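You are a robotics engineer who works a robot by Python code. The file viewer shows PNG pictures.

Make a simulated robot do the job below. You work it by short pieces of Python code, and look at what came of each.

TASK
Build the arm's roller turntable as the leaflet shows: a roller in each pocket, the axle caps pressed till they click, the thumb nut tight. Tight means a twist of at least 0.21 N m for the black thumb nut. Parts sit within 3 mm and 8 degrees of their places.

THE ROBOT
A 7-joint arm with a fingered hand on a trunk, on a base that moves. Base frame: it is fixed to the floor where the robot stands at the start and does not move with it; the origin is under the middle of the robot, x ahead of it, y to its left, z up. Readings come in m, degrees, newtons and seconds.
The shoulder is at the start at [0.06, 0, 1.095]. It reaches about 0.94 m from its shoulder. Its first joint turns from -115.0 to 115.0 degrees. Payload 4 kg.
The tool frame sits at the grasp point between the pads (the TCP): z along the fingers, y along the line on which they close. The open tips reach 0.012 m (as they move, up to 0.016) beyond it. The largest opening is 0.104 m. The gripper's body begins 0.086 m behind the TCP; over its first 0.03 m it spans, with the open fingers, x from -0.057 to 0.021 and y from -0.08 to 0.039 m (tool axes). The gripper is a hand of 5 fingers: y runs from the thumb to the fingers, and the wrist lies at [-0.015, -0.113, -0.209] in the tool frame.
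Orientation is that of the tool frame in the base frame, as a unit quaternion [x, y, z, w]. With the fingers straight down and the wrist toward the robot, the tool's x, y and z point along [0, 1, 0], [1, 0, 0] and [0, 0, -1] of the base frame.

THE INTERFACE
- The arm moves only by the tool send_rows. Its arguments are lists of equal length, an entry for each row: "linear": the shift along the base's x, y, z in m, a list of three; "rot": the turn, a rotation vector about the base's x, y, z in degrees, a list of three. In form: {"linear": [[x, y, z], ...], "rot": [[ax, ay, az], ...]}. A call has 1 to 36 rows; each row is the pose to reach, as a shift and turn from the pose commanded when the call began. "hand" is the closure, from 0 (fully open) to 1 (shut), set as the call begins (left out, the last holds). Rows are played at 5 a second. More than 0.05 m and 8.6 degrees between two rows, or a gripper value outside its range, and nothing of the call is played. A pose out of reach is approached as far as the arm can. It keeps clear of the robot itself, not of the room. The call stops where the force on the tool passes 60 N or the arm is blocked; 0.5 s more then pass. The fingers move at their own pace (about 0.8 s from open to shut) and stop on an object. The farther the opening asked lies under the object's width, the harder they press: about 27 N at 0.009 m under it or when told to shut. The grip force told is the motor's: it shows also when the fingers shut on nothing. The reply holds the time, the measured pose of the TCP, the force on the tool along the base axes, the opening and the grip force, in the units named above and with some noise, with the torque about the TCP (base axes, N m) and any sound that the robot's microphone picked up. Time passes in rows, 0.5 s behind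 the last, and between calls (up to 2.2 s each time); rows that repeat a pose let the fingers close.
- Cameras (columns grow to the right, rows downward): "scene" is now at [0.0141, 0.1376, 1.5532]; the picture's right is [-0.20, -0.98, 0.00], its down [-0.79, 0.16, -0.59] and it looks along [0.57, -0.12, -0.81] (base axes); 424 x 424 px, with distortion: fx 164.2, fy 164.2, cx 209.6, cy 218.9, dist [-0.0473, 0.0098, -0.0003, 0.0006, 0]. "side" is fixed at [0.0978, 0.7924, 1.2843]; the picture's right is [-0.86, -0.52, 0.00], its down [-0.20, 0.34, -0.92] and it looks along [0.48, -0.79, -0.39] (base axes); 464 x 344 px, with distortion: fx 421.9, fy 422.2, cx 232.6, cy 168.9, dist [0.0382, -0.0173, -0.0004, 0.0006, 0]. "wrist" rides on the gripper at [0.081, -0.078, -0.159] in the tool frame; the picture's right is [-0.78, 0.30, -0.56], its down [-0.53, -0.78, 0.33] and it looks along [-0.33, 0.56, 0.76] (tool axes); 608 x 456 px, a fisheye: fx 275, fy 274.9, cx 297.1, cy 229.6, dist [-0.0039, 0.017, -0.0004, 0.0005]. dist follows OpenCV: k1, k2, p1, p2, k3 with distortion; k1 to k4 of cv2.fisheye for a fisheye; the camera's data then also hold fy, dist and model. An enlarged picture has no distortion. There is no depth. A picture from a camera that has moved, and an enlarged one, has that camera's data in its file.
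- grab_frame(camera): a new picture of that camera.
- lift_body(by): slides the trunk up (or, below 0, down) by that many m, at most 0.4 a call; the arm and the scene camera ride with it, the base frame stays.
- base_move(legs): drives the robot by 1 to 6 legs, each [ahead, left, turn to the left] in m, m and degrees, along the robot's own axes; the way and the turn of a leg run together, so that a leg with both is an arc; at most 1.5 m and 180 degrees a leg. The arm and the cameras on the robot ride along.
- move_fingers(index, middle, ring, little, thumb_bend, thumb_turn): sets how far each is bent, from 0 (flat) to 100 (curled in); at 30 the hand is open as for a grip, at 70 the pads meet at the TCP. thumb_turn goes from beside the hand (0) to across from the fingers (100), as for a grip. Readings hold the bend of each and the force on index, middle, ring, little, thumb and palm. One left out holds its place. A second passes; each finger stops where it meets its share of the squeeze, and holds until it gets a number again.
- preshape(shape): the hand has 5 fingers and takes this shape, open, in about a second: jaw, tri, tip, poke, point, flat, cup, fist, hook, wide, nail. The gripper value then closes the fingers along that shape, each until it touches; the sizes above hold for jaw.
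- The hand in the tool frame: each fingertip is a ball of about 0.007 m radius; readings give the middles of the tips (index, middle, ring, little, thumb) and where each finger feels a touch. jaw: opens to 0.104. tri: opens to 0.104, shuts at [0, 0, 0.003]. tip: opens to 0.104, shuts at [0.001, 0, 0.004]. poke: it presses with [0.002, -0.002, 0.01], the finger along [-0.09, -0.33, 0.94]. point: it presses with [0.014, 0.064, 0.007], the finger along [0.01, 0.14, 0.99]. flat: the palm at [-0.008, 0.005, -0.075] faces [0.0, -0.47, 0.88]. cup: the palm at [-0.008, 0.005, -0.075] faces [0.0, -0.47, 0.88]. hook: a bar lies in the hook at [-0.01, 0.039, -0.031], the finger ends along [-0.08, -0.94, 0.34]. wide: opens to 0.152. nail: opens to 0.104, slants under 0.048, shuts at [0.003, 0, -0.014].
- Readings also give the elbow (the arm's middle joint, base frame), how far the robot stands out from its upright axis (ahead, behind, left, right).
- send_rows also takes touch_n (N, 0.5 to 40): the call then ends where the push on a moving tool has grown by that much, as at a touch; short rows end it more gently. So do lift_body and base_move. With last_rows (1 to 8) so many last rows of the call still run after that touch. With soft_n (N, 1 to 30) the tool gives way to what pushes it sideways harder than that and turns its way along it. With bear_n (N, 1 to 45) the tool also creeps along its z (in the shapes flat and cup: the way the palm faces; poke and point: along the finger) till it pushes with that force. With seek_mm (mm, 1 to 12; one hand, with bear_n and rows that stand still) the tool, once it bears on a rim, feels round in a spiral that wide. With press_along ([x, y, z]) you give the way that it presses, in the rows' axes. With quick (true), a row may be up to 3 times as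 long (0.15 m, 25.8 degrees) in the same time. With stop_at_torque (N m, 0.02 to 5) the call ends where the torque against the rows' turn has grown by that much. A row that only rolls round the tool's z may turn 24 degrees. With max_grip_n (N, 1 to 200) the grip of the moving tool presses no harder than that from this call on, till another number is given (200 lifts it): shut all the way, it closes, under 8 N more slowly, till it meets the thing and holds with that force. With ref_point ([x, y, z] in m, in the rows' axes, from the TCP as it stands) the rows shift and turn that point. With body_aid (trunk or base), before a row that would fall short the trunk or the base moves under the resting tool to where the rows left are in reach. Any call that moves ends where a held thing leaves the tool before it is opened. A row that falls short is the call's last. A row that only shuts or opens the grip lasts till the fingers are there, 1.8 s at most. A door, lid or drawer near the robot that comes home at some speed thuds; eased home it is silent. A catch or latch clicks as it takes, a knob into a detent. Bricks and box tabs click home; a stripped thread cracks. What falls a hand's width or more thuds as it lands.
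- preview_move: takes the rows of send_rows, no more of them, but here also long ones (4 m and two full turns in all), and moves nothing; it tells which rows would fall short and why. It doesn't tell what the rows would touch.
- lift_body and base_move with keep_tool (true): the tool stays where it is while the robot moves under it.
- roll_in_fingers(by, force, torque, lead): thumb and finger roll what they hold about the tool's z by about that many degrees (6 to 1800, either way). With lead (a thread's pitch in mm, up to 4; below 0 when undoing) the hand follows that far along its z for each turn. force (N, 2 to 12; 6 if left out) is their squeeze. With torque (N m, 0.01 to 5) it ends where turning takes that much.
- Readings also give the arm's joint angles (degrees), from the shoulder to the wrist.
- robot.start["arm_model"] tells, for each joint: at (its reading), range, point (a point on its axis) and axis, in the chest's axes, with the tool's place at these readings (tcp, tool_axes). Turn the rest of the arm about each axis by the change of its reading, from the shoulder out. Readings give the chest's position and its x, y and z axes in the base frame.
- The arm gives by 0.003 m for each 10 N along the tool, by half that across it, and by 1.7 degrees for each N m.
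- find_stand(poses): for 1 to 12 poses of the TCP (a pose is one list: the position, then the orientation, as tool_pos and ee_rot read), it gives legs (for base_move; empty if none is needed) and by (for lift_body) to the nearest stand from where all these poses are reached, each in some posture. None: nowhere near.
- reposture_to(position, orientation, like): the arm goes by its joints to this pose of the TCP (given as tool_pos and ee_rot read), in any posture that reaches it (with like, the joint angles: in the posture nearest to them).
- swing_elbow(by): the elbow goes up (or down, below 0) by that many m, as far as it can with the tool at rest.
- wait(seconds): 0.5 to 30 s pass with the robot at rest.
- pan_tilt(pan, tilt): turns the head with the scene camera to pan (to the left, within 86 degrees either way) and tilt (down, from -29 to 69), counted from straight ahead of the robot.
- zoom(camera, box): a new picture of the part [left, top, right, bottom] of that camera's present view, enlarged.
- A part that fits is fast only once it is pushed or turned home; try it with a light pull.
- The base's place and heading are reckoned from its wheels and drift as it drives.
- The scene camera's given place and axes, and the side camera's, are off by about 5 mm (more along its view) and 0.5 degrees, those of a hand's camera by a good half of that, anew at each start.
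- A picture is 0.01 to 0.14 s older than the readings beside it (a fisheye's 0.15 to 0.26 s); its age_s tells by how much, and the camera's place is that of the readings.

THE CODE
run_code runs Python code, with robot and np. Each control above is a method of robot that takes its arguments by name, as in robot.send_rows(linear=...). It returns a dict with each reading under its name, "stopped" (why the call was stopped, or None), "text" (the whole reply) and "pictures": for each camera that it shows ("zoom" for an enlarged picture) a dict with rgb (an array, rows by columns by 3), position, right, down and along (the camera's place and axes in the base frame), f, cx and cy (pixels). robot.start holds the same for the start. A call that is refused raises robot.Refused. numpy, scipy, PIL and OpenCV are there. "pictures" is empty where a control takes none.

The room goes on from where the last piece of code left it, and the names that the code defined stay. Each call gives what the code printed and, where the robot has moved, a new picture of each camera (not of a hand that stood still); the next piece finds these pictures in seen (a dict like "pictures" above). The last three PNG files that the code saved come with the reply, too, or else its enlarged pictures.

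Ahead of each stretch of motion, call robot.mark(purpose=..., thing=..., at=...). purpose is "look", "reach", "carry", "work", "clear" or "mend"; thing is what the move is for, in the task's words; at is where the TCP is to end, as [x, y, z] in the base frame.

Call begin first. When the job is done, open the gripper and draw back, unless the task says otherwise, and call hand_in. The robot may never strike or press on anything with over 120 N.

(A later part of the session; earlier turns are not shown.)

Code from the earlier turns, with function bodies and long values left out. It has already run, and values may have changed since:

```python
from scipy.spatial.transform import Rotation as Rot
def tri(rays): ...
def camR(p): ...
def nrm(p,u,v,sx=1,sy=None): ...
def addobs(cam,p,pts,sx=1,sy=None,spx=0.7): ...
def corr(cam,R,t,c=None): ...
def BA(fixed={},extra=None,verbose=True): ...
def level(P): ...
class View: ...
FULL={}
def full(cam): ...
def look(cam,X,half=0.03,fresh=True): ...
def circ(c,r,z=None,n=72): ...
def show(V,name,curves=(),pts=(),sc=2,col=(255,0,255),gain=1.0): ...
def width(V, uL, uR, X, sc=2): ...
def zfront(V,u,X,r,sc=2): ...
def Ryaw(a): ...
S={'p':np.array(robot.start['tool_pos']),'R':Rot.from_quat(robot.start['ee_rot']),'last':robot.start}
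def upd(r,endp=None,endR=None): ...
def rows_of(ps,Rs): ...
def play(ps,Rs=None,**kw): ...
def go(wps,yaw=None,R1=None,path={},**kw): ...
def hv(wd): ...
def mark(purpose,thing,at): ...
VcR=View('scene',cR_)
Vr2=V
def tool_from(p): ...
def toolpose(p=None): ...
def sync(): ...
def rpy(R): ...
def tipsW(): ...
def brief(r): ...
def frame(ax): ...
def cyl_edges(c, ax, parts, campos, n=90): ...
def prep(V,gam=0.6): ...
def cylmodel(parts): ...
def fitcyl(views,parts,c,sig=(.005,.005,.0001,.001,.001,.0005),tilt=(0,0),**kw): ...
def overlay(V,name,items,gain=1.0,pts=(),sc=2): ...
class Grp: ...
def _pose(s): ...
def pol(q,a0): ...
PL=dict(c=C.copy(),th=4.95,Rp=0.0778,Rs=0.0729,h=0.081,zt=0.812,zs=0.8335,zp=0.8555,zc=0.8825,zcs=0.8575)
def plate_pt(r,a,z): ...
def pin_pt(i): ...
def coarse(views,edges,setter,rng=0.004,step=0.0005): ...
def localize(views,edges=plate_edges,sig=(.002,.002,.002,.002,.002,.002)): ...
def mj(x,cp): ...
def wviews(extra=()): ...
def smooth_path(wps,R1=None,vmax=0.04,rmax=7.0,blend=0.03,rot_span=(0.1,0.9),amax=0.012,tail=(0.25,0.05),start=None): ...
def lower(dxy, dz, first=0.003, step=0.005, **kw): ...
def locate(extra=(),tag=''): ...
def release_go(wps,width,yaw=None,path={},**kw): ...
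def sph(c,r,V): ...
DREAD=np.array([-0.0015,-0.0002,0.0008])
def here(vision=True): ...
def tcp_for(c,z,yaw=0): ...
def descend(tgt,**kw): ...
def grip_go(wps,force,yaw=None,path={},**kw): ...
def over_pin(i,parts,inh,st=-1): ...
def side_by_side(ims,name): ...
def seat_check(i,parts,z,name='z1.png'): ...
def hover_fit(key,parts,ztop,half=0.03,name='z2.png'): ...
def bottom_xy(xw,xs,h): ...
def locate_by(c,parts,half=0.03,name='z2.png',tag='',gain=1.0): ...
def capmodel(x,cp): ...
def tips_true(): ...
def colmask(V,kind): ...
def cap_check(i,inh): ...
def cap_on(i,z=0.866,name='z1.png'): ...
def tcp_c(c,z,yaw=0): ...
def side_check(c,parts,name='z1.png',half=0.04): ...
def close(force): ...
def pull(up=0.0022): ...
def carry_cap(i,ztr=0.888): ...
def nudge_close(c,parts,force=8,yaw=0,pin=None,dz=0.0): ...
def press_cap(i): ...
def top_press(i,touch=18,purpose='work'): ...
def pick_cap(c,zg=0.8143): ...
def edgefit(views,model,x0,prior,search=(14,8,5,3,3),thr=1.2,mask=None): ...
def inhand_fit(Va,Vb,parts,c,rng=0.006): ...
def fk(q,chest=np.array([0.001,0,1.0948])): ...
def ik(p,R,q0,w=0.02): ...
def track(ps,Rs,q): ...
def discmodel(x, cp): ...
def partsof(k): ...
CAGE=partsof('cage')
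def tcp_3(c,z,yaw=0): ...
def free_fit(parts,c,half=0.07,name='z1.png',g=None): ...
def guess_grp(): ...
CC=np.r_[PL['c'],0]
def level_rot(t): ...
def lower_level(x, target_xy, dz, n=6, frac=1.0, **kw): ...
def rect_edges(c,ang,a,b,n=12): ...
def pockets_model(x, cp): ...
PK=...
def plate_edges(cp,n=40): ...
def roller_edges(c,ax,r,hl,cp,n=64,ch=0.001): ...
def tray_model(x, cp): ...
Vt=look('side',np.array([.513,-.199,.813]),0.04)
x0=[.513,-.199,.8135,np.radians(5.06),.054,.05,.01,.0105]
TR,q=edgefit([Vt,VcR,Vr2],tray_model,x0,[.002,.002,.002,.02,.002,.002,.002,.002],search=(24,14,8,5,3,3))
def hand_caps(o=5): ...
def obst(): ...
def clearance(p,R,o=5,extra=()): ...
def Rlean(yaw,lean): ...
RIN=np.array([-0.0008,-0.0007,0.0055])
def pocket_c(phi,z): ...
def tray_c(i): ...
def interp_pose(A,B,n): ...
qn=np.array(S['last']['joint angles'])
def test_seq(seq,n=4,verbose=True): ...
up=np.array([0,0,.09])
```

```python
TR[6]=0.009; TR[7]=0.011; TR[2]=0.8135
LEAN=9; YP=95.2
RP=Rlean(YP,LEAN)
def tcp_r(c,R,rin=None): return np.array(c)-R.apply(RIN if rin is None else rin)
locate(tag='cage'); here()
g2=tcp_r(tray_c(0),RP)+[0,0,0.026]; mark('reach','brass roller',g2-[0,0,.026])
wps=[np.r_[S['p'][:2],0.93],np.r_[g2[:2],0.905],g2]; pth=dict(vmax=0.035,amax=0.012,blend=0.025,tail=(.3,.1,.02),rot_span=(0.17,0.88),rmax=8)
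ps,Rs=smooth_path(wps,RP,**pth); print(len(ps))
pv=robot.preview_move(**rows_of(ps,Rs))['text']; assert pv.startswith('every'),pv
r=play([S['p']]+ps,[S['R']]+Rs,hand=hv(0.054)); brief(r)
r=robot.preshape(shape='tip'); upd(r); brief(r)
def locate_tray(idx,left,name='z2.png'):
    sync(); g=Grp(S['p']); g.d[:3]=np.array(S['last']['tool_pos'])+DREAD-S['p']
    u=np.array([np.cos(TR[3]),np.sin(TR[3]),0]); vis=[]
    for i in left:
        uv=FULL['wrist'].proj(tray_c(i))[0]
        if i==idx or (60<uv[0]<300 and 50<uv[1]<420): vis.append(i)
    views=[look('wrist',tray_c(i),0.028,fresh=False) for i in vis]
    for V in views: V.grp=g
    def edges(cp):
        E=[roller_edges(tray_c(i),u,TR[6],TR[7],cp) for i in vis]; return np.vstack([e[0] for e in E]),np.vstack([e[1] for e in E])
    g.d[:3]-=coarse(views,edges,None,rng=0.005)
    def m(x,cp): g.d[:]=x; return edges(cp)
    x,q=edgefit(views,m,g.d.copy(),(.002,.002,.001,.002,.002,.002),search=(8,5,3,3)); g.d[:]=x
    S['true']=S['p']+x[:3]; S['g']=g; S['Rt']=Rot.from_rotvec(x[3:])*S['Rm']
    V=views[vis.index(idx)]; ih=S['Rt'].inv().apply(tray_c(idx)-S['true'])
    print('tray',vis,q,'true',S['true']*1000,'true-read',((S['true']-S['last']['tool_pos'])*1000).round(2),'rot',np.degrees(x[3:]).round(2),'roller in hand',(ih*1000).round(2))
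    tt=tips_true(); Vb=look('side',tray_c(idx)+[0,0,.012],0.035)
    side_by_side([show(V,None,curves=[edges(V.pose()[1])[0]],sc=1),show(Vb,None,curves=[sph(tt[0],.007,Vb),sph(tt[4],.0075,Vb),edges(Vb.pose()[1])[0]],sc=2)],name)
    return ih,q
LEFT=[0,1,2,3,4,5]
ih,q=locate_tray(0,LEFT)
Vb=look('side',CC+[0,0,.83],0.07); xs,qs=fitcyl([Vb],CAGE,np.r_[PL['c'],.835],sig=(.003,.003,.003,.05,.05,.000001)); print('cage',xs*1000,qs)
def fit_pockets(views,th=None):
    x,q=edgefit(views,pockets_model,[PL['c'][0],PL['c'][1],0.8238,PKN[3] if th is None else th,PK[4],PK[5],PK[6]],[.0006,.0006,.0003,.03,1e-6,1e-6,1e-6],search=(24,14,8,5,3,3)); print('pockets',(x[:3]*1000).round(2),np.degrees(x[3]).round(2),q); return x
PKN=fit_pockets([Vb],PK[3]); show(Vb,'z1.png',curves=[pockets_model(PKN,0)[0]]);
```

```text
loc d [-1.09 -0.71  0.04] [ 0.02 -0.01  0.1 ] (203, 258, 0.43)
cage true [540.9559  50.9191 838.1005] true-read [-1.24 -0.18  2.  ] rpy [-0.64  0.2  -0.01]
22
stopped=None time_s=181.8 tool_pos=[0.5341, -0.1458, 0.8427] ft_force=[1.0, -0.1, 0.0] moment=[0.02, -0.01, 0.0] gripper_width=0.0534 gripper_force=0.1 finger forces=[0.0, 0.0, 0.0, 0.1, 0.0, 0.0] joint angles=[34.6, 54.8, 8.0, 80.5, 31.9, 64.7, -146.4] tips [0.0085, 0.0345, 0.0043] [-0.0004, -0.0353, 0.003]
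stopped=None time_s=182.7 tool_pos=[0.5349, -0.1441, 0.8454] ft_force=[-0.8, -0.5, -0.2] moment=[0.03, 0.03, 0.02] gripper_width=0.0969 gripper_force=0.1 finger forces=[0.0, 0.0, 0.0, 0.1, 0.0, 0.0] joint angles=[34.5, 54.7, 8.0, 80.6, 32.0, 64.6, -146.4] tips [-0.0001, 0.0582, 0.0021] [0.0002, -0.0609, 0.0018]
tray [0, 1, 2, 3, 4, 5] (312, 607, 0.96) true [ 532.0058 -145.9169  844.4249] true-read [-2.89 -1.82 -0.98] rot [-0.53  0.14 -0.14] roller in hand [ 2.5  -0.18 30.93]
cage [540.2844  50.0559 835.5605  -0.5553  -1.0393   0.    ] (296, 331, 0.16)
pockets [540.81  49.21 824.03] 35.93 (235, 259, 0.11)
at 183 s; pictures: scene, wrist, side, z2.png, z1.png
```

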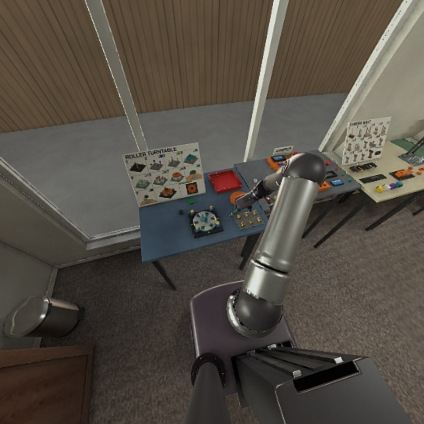

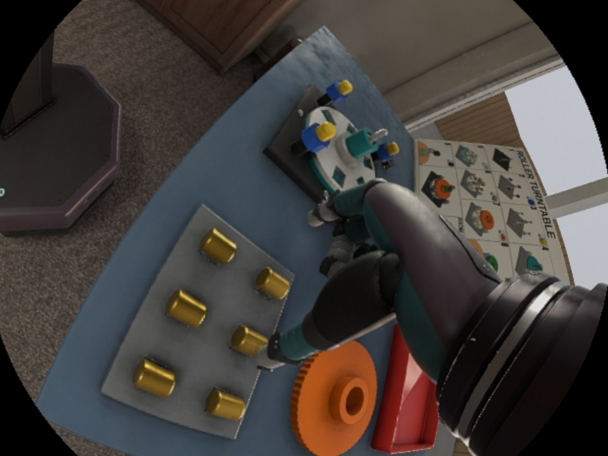

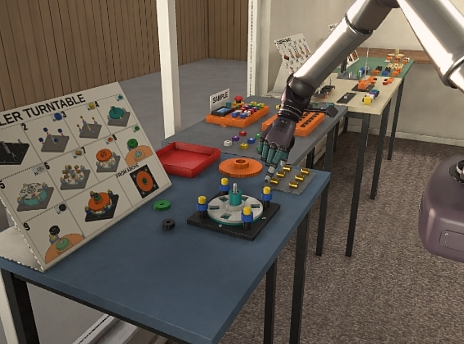

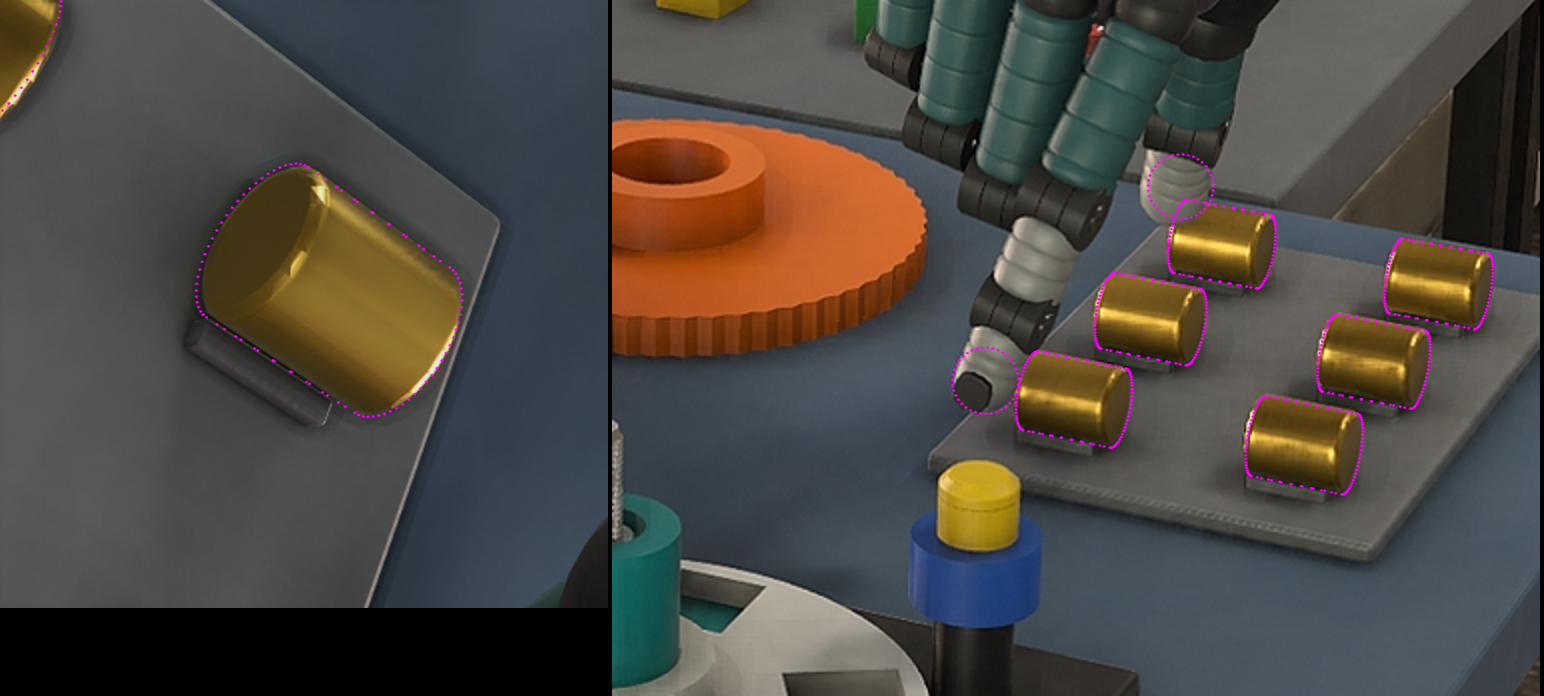

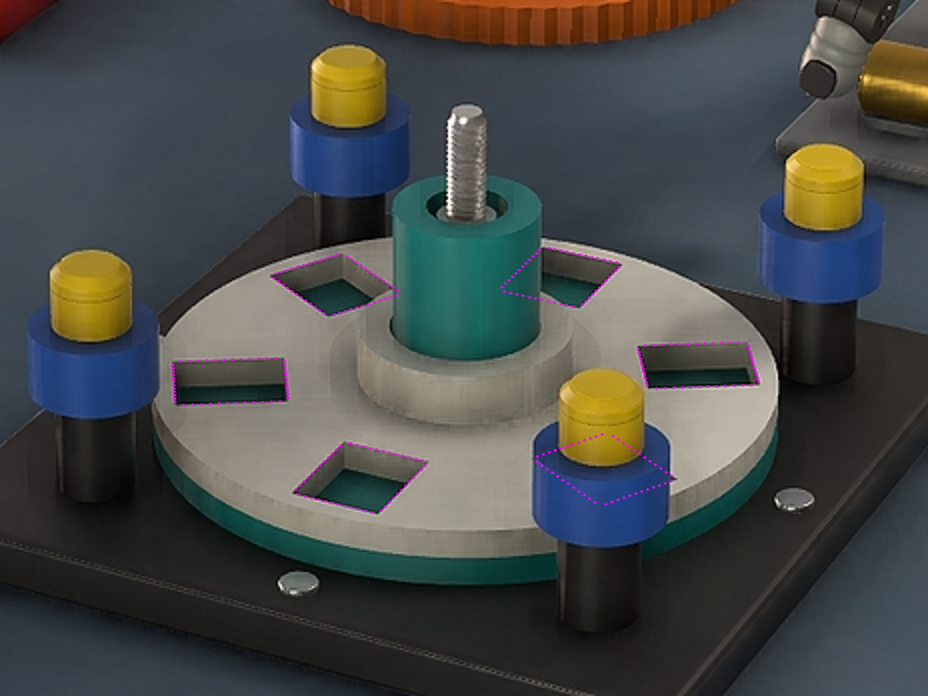

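```python
RM=dict(r=0.009,hl=0.011,ch=0.0012)
def roller_edges(c,ax,r,hl,cp,n=64):
    ax=np.array(ax,float); ax/=np.linalg.norm(ax); ch=RM['ch']; r=RM['r']; hl=RM['hl']
    if (cp-c)@ax<0: ax=-ax
    v=(cp-c)/np.linalg.norm(cp-c); ca=v@ax
    parts=[('side',r,-hl+.002,hl-.002),('side',r,-hl+.003,hl-.003),('low',r-ch,hl,0)]
    if ca>0.707: parts+=[('far',r,hl-ch,0),('low',r,-hl+ch,0)]
    else: parts+=[('far',r-ch*0.5,hl-ch*0.35*0,0),('low',r-ch*0.5,-hl,0)]
    X,T=cyl_edges(c,ax,parts,cp,n); return X,T
def roller_edges(c,ax,r,hl,cp,n=64):
    # silhouette of a cylinder with chamfered ends (convex hull of four circles), by support points
    ax=np.array(ax,float); ax/=np.linalg.norm(ax); ch=RM['ch']; r=RM['r']; hl=RM['hl']
    v=(c-cp); D=np.linalg.norm(v); v=v/D; e1=ax-(ax@v)*v; e1/=np.linalg.norm(e1); e2=np.cross(v,e1)
    Xs=[];Ts=[]
    for a in np.radians(np.r_[np.linspace(-84,84,n//2),np.linspace(96,264,n//2)]):
        m=np.cos(a)*e1+np.sin(a)*e2; m=m-v*(0.012/D); rad=m-(m@ax)*ax; rn=np.linalg.norm(rad); rad/=rn; sg=np.sign(m@ax)
        A=c+sg*(hl-ch)*ax+r*rad; B=c+sg*hl*ax+(r-ch)*rad
        Xs.append(A if A@m>B@m else B); Ts.append(np.cross(ax,rad))
    X,T=cyl_edges(c,ax,[('side',r,-hl+.002,hl-.002),('side',r,-hl+.003,hl-.003)],cp,n)
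    return np.vstack([Xs,X]),np.vstack([Ts,T])
g=S['g']; views=[look('wrist',tray_c(i),0.028,fresh=False) for i in LEFT]
for V in views: V.grp=g
Vt=look('side',np.array([.513,-.199,.813]),0.04)
def mj(x,cp):
    g.d[:]=x[:6]; RM['r'],RM['hl'],RM['ch']=x[6:9]; TR[3:6]=x[9:12]; TR[:2]=x[12:14]
    u=np.array([np.cos(TR[3]),np.sin(TR[3]),0]); E=[roller_edges(tray_c(i),u,0,0,cp,n=40) for i in LEFT]
    return np.vstack([e[0] for e in E]),np.vstack([e[1] for e in E])
x0=np.r_[g.d[:3],0,0,0,.009,.011,.0012,TR[3:6],TR[:2]]
x,q=edgefit(views+[Vt],mj,x0,[.002,.002,.002,.002,.002,.002,.0005,.0005,.0005,.01,.001,.001,.001,.001],search=(8,5,3)); mj(x,np.zeros(3))
print(q,(x*1000).round(2),np.degrees(TR[3]))
ih,q=locate_tray(0,LEFT)
```

```text
(493, 748, 0.69) [  -1.46   -1.13   -0.68   -6.52    2.78   -1.03    8.91   10.93    1.05   93.9    53.88   49.94  512.59 -198.39] 5.380277293222173
tray [0, 1, 2, 3, 4, 5] (350, 599, 0.82) true [ 532.0537 -146.3476  844.5605] true-read [-2.85 -2.25 -0.84] rot [-0.43  0.48 -0.07] roller in hand [ 2.21  0.08 31.1 ]
at 183 s; pictures: z2.png
```

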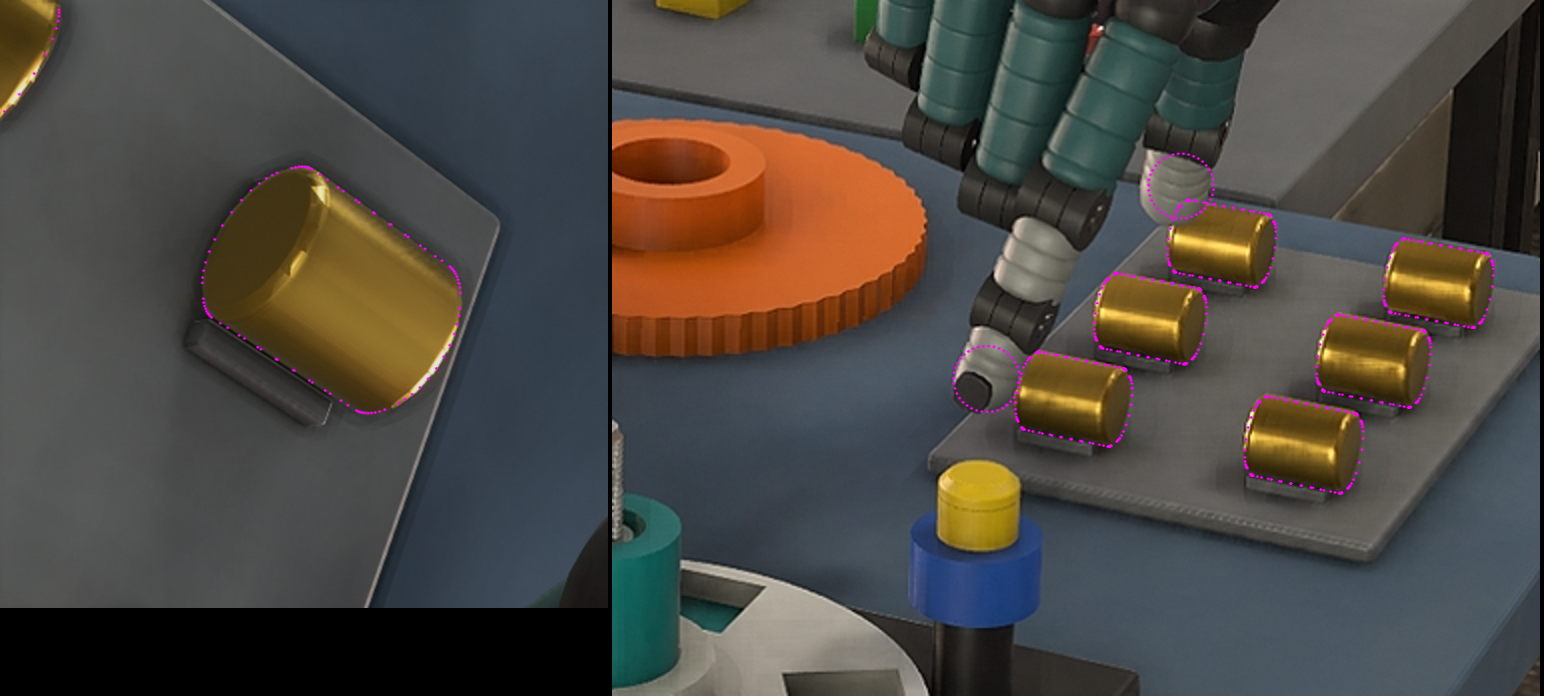

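```python
def roller_rel(c,ax,name='z2.png',half=0.024,free=False):
    # roller pose from the wrist picture alone, in the frame of S['g']
    V=look('wrist',c,half,fresh=False); V.grp=S['g']; ax=np.array(ax,float); az=np.arctan2(ax[1],ax[0]); el=np.arcsin(ax[2]/np.linalg.norm(ax))
    axis=lambda x:np.array([np.cos(x[3])*np.cos(x[4]),np.sin(x[3])*np.cos(x[4]),np.sin(x[4])])
    m=lambda x,cp: roller_edges(x[:3],axis(x),0,0,cp)
    x0=np.r_[c,az,el]; x0[:3]+=coarse([V],lambda cp:m(x0,cp),None,rng=0.003)
    x,q=edgefit([V],m,x0,[.002,.002,.0003 if free else .00003,.03,.03 if free else .0001],search=(8,5,3,3))
    ih=S['Rt'].inv().apply(x[:3]-S['true']); ia=S['Rt'].inv().apply(axis(x))
    print('roller',(x[:3]*1000).round(2),'az,el',np.degrees(x[3:]).round(1),q,'in hand',(ih*1000).round(2),'axis',ia.round(3))
    S['Vr']=V; S['rim']=show(V,name,curves=[m(x,V.pose()[1])[0]],sc=1,gain=1.2); return x[:3],axis(x),ih,ia,q
UT=np.array([np.cos(TR[3]),np.sin(TR[3]),0])
S['p']=S['true']+[0.0006,0.0003,0.0003]; tgt=tcp_r(tray_c(0),RP); mark('reach','brass roller',tgt); p0=S['p'].copy()
r=play([p0+(tgt-p0)*[min(1,2*f),min(1,2*f),f] for f in (.08,.25,.5,.75,.92,.985,1,1)],hand=hv(0.030)); brief(r)
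ih,q=locate_tray(0,LEFT,name='z1.png'); c,ax,ih,ia,q=roller_rel(tray_c(0),UT)
```

```text
stopped=None time_s=185.0 tool_pos=[0.535, -0.1448, 0.8175] ft_force=[0.8, 0.5, 0.5] moment=[-0.01, 0.03, -0.01] gripper_width=0.0301 gripper_force=0.1 finger forces=[0.0, 0.0, 0.1, 0.0, 0.0, 0.0] joint angles=[34.6, 57.9, 8.4, 79.9, 31.9, 62.5, -147.6] tips [0.001, 0.0227, 0.004] [-0.0001, -0.0223, 0.0031]
tray [0, 1, 2, 3, 4, 5] (401, 606, 0.62) true [ 532.3045 -145.487   818.3222] true-read [-2.7  -0.69  0.82] rot [ 0.21 -0.03  0.33] roller in hand [-1.52 -0.92  5.14]
roller [ 534.71 -146.2   813.51] az,el [5.1 0. ] (82, 96, 0.35) in hand [-1.5  -0.98  5.13] axis [-0.986 -0.008  0.166]
at 185 s; pictures: scene, wrist, side, z1.png, z2.png
```

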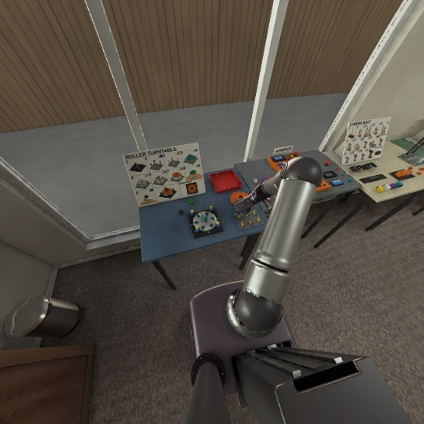

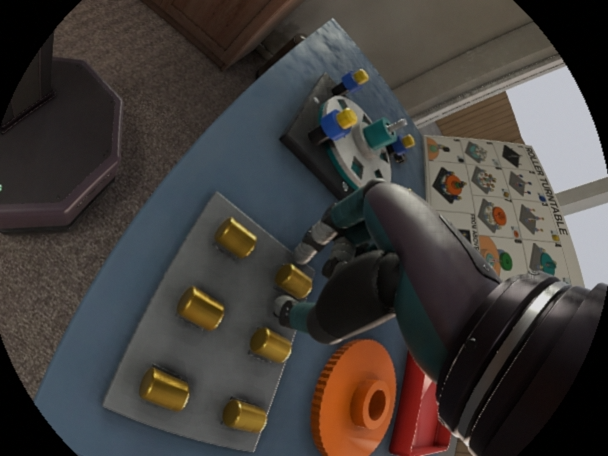

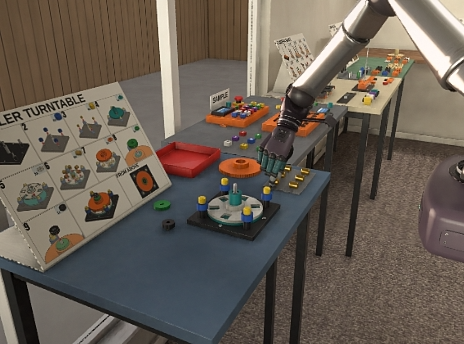

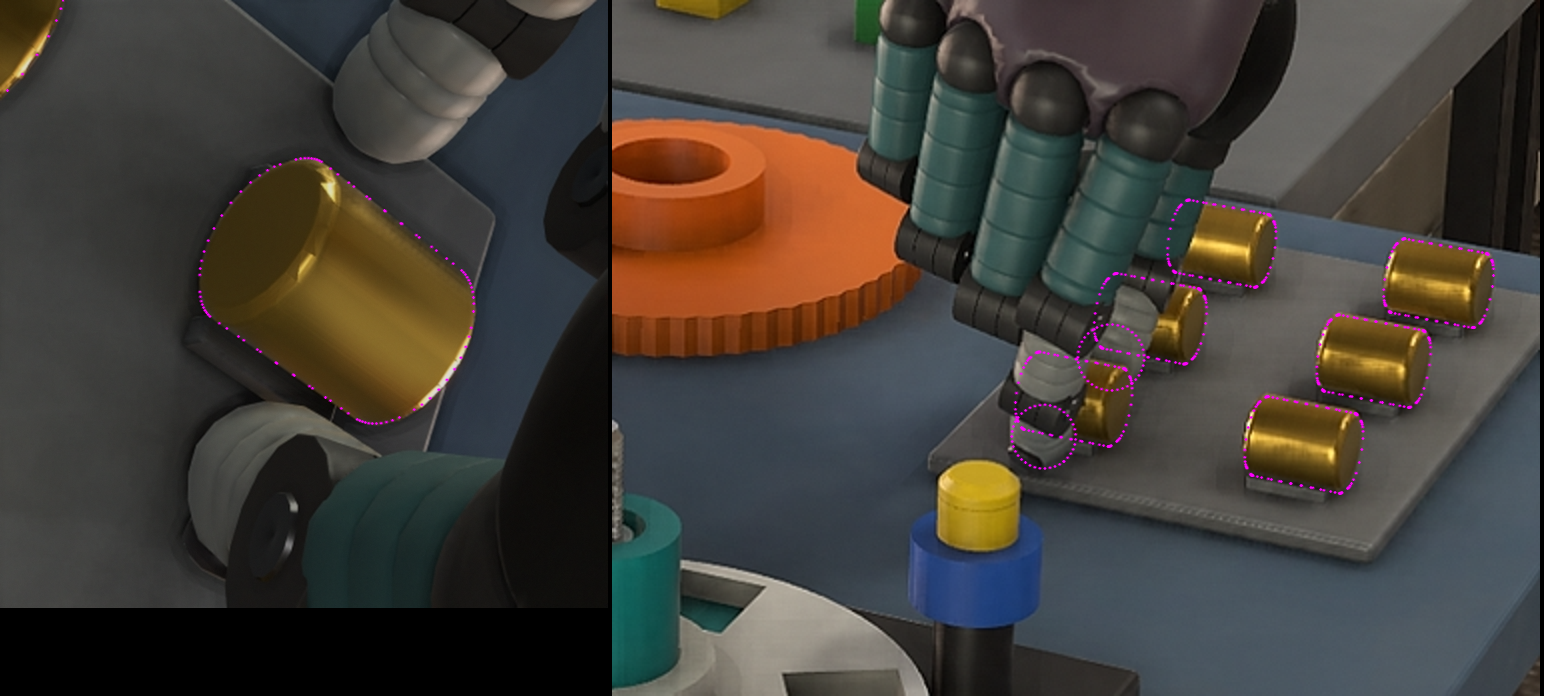

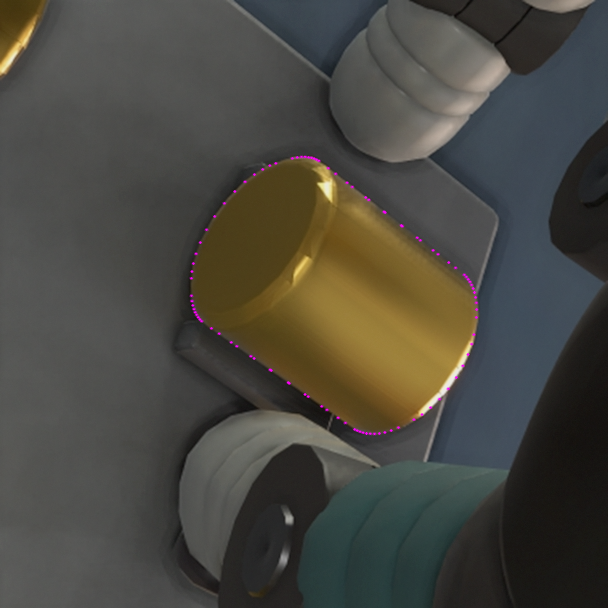

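```python
S['p']=S['true'].copy()
r=close(8); 
ih,q=locate_tray(0,LEFT,name='z1.png'); c,ax,ih,ia,q=roller_rel(tray_c(0),UT,free=True)
```

```text
stopped=None time_s=186.5 tool_pos=[0.535, -0.1449, 0.8174] ft_force=[0.3, -0.3, -0.3] moment=[0.01, 0.01, 0.0] gripper_width=0.0175 gripper_force=8.1 finger forces=[6.6, 0.0, 0.0, 0.0, 6.7, 0.0] joint angles=[34.6, 57.9, 8.4, 79.9, 31.9, 62.5, -147.6] tips [0.0007, 0.013, 0.0034] [0.0001, -0.015, 0.0019]
  extra {'mean force': [0.05, -0.02, -0.05], 'touch': [[0.0009, 0.0093, 0.0043], None, None, None, [0.0002, -0.0085, 0.0024]]}
tray [0, 1, 2, 3, 4, 5] (334, 622, 0.91) true [ 532.9017 -145.9409  817.5338] true-read [-2.1  -1.04  0.13] rot [-0.44  0.16 -0.28] roller in hand [-1.13 -0.34  4.27]
roller [ 534.71 -146.18  813.48] az,el [ 5.3 -0.6] (71, 89, 0.3) in hand [-1.11 -0.38  4.29] axis [-0.985  0.006  0.172]
at 187 s; pictures: scene, wrist, side, z1.png, z2.png
```

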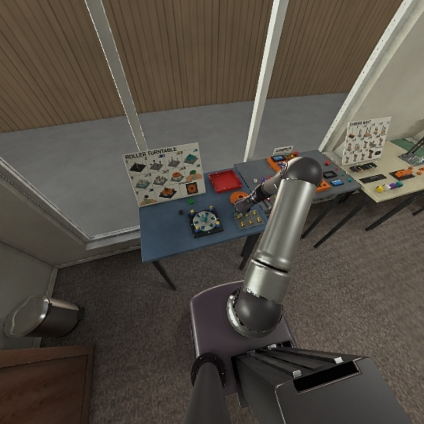

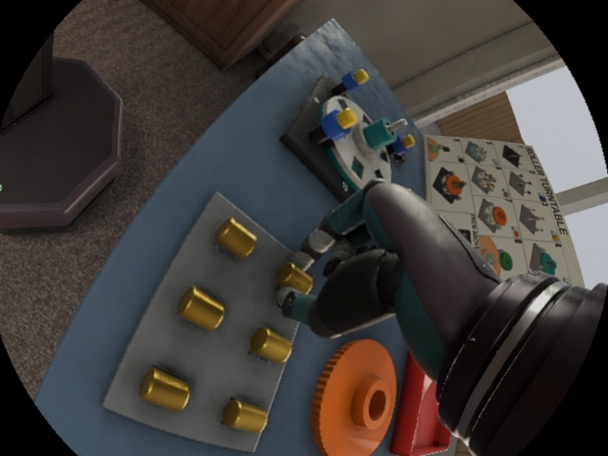

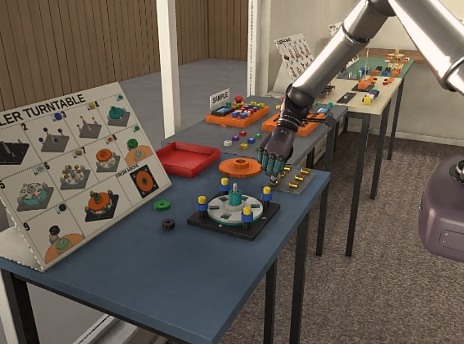

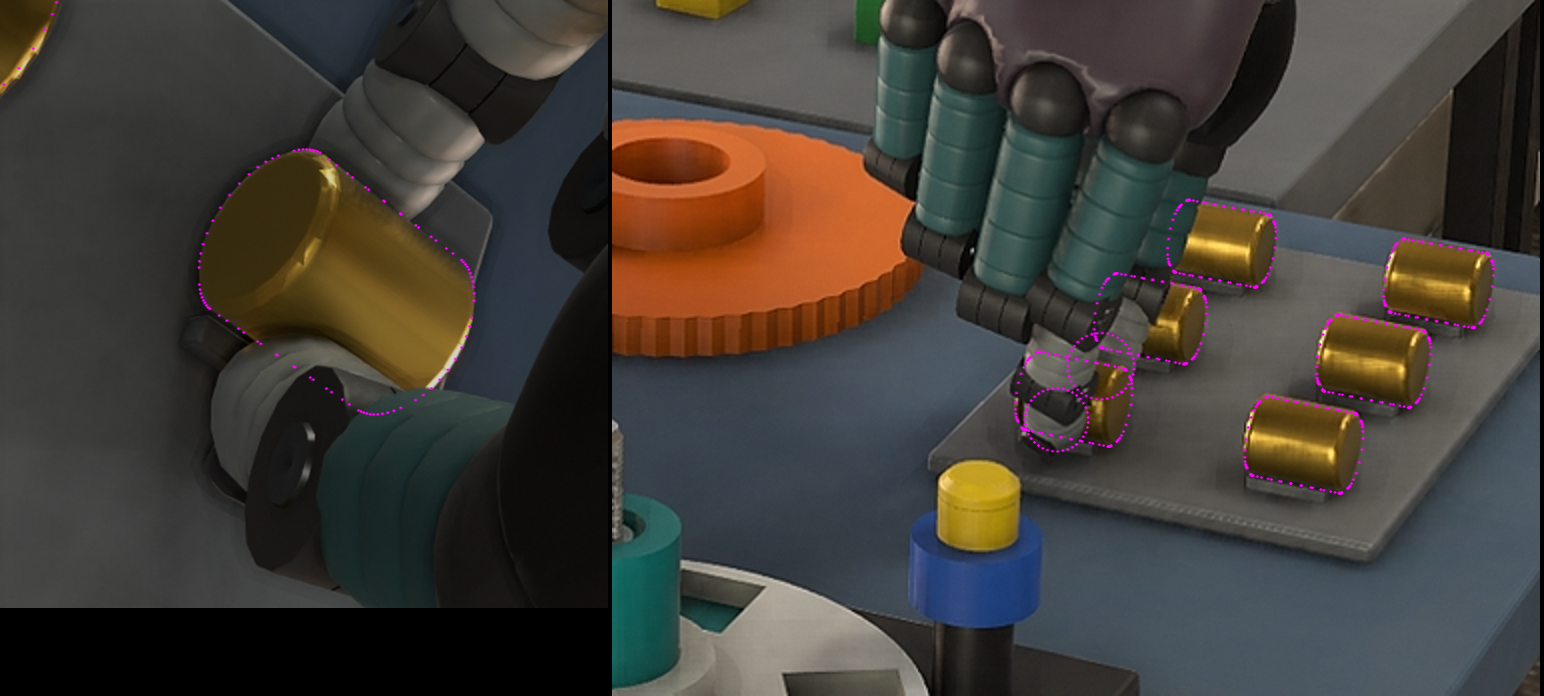

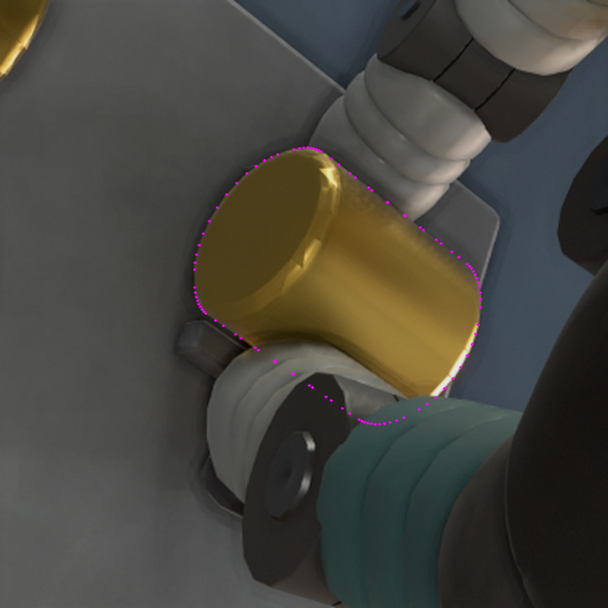

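```python
FILLED=[]
def pk_phi(k): return np.degrees(PKN[3])+60*k
def pk_c(k,z): a=np.radians(pk_phi(k)); return np.r_[PKN[:2]+PK[4]*np.array([np.cos(a),np.sin(a)]),z]
def pk_u(k): a=np.radians(pk_phi(k)); return np.array([np.cos(a),np.sin(a),0])
def asm_edges(cp):
    X,T=plate_edges(cp); X2,T2=cyl_edges(np.r_[PL['c'],0],[0,0,1],[('top',.0149,.8619,0),('side',.0149,.838,.860)],cp,48)
    return np.vstack([X,X2]),np.vstack([T,T2])
def wviews(extra=()):
    out=[]
    for X,h in [(plate_pt(PL['Rp'],45+90*i,0.845),0.03) for i in range(4)]+[(plate_pt(0,0,0.855),0.04)]:
        uv=FULL['wrist'].proj(X)[0]
        if 45<uv[0]<330 and 45<uv[1]<415 and not (uv[0]>300 and 170<uv[1]<360): out.append(look('wrist',X,h,fresh=False))
    return out+list(extra)
def locate_asm(extra=(),tag=''):
    sync(); g=Grp(S['p']); g.d[:3]=np.array(S['last']['tool_pos'])+DREAD-S['p']; views=wviews(extra)
    for V in views: V.grp=g
    g.d[:3]-=coarse(views,asm_edges,None)
    def m(x,cp): g.d[:]=x; return asm_edges(cp)
    x,q=edgefit(views,m,g.d.copy(),(.002,.002,.002,.003,.003,.003),search=(8,5,3,3)); g.d[:]=x
    S['true']=S['p']+x[:3]; S['g']=g; S['Rt']=Rot.from_rotvec(x[3:])*S['Rm']
    print(tag,len(views),q,'true',(S['true']*1000).round(2),'true-read',((S['true']-S['last']['tool_pos'])*1000).round(2),'rot',np.degrees(x[3:]).round(2)); return g
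def empty_pockets(x,cp):
    Xs=[];Ts=[]
    for k in range(6):
        if k in FILLED: continue
        an=x[3]+k*np.pi/3; X,T=rect_edges(np.array([x[0]+PK[4]*np.cos(an),x[1]+PK[4]*np.sin(an),x[2]]),an,PK[5],PK[6],n=16); Xs.append(X);Ts.append(T)
    return np.vstack(Xs),np.vstack(Ts)
def over_pocket(k,rin,ia,name='z1.png'):
    sync(); Vp=look('wrist',pk_c(k,0.828),0.03,fresh=False); Vc=look('wrist',np.r_[PL['c'],.824],0.075,fresh=False)
    g=locate_asm([Vp,Vc],tag='pocket%d'%k)
    Vb=look('side',np.r_[PL['c'],.835],0.065)
    x,q=edgefit([Vp,Vc,Vb],empty_pockets,PKN[:4],[.0004,.0004,.0002,.03],search=(14,8,5,3,3)); PKN[:4]=x; print('pockets',(x[:3]*1000).round(2),np.degrees(x[3]).round(2),q)
    c,ax,ih,ia2,q=roller_rel(S['true']+S['Rt'].apply(rin),S['Rt'].apply(ia),name=None,free=True)
    u=pk_u(k); v=np.array([-u[1],u[0],0]); e=pk_c(k,0)-c; ax=ax*np.sign(ax@u); dyaw=-np.degrees(np.arcsin(ax@v))
    print('to go: radial %.2f tangential %.2f  yaw %.1f  pitch %.1f  bottom over cage %.2f'%(e@u*1000,e@v*1000,dyaw,np.degrees(np.arcsin(ax[2])),(c[2]-.009-PKN[2])*1000),'clear',clearance(S['true']+np.r_[e[:2],-.005],S['Rt'],o=3))
    cur=lambda V:[empty_pockets(x,0)[0],roller_edges(c,ax,0,0,V.pose()[1])[0]]
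    side_by_side([show(Vp,None,curves=cur(Vp),sc=1,gain=1.2),show(Vb,None,curves=cur(Vb),sc=2)],name)
    return c,ax,ih,ia2,e,dyaw
def carry_roller(k,side,rin,ia):
    yw=pk_phi(k)+(90 if side=='+' else -90); yw=(yw+130)%360-130
    yw-=np.degrees(np.arctan2(ia[1],-ia[0])) if ia[0]<0 else np.degrees(np.arctan2(-ia[1],ia[0]))
    R=Rlean(yw,LEAN); tgt=tcp_r(pk_c(k,0.8380),R,rin); mark('carry','brass roller',tgt-[0,0,.006])
    wps=[np.r_[S['p'][:2],0.90],np.r_[tgt[:2],0.908],tgt]; pth=dict(vmax=0.03,amax=0.009,blend=0.025,tail=(.5,.2,.06,0),rot_span=(0.12,0.75),rmax=8)
    ps,Rs=smooth_path(wps,R,**pth); print('yaw',yw,len(ps),'min clear',min(clearance(p,R_,o=0) for p,R_ in zip(ps,Rs)))
    pv=robot.preview_move(**rows_of(ps,Rs))['text']; assert pv.startswith('every'),pv
    r=play(ps,Rs); brief(r); return r
rin=np.array([-.0013,-.0005,.0047]); ia=np.array([-0.986,0,0.166])
S['p']=S['true'].copy()
r=carry_roller(5,'+',rin,ia)
c,ax,ih,ia2,e,dyaw=over_pocket(5,rin,ia)
```

```text
yaw 65.93107382643029 17 min clear (np.float64(7.4), 'thumb0-blue3')
stopped=None time_s=190.1 tool_pos=[0.5836, 0.0322, 0.8449] ft_force=[-0.5, 0.2, -1.5] moment=[0.01, -0.01, -0.01] gripper_width=0.0164 gripper_force=8.2 finger forces=[6.4, 0.1, 0.0, 0.1, 6.5, 0.0] joint angles=[19.5, 48.2, 15.5, 96.7, 52.4, 28.5, -125.2] tips [0.0008, 0.0128, 0.0036] [0.0001, -0.015, 0.0019]
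  extra {'touch': [[0.0009, 0.0081, 0.0039], None, None, None, [-0.0009, -0.0101, 0.0032]]}
pocket5 5 (700, 877, 0.34) true [582.1   31.2  844.32] true-read [-1.5  -1.   -0.58] rot [ 0.02 -0.18  0.16]
pockets [540.78  49.53 824.27] 35.93 (688, 760, 0.23)
roller [583.72  30.09 840.27] az,el [-23.6  -0.5] (61, 84, 0.44) in hand [-1.21 -0.35  4.32] axis [-0.984  0.006  0.178]
to go: radial 0.67 tangential 0.24  yaw -0.5  pitch -0.5  bottom over cage 7.00 clear (np.float64(7.3), 'thumb0-blue3')
at 190 s; pictures: scene, wrist, side, z1.png
```

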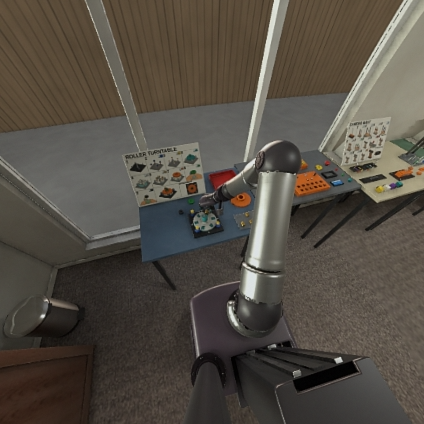

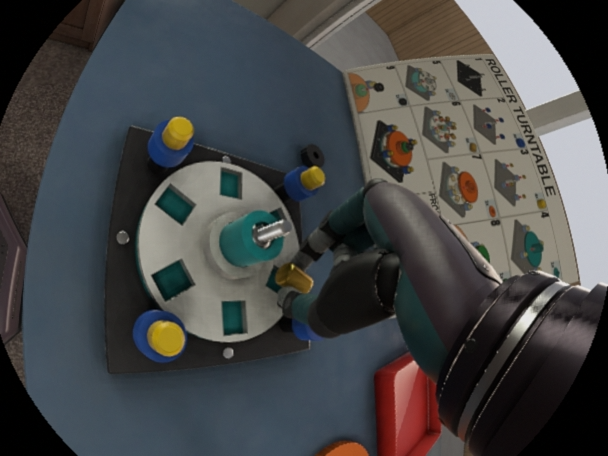

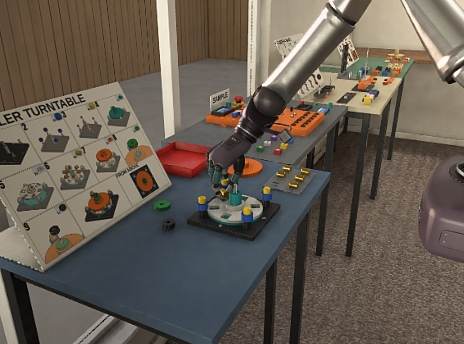

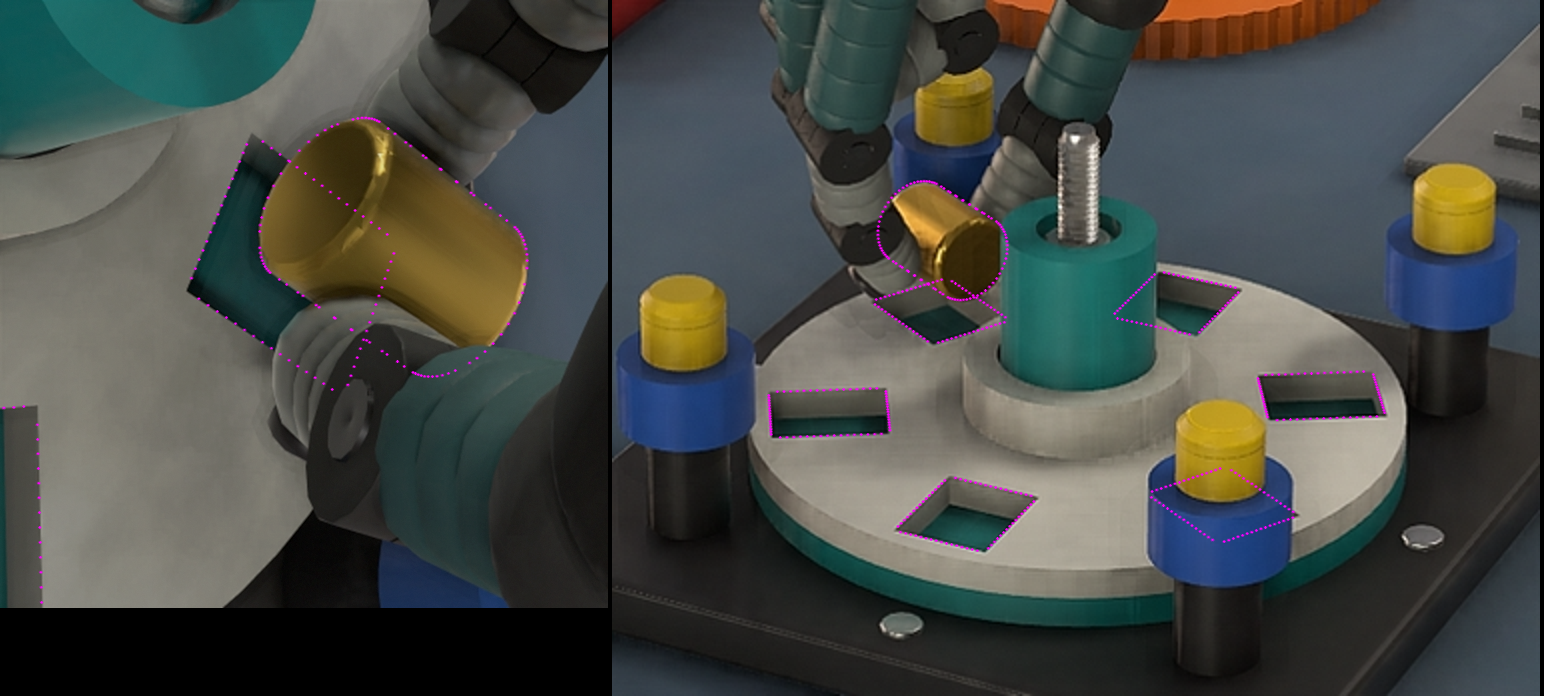

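```python
def lower_roller(k,e,dyaw,zt=0.8370):
    S['p']=S['true'].copy(); p0=S['p'].copy(); dz=p0[2]-zt; R=Rot.from_euler('z',dyaw if abs(dyaw)>0.8 else 0,degrees=True)*S['R']
    d=np.r_[e[:2],0]; mark('carry','brass roller',p0+d-[0,0,dz])
    fs=(.15,.45,.75,.95,1); r=play([p0+d-[0,0,dz*f] for f in fs],[R]*len(fs),touch_n=3); brief(r); return r
r=lower_roller(5,e,dyaw)
c,ax,ih,ia2,e,dyaw=over_pocket(5,ih,ia2)
```

```text
stopped=None time_s=191.3 tool_pos=[0.5855, 0.032, 0.8358] ft_force=[0.5, 0.1, -1.2] moment=[-0.02, -0.01, 0.0] gripper_width=0.0164 gripper_force=7.7 finger forces=[6.7, 0.0, 0.1, 0.0, 6.5, 0.0] joint angles=[19.1, 49.3, 15.1, 96.4, 53.9, 28.2, -126.9] tips [0.0008, 0.0128, 0.0036] [0.0001, -0.015, 0.0019]
  extra {'touch': [[0.0009, 0.0091, 0.0041], None, None, None, [-0.0001, -0.0086, 0.0032]]}
pocket5 5 (724, 898, 0.32) true [582.45  31.42 837.78] true-read [-3.05 -0.58  1.98] rot [-0.01 -0.21 -0.04]
pockets [540.71  49.56 824.26] 35.94 (662, 762, 0.26)
roller [583.71  30.27 834.09] az,el [-23.8  -0.3] (76, 87, 0.34) in hand [-0.97 -0.53  3.92] axis [-0.985  0.003  0.174]
to go: radial 0.67 tangential 0.07  yaw -0.2  pitch -0.3  bottom over cage 0.82 clear (np.float64(7.1), 'thumb0-blue3')
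at 191 s; pictures: scene, wrist, side, z1.png
```

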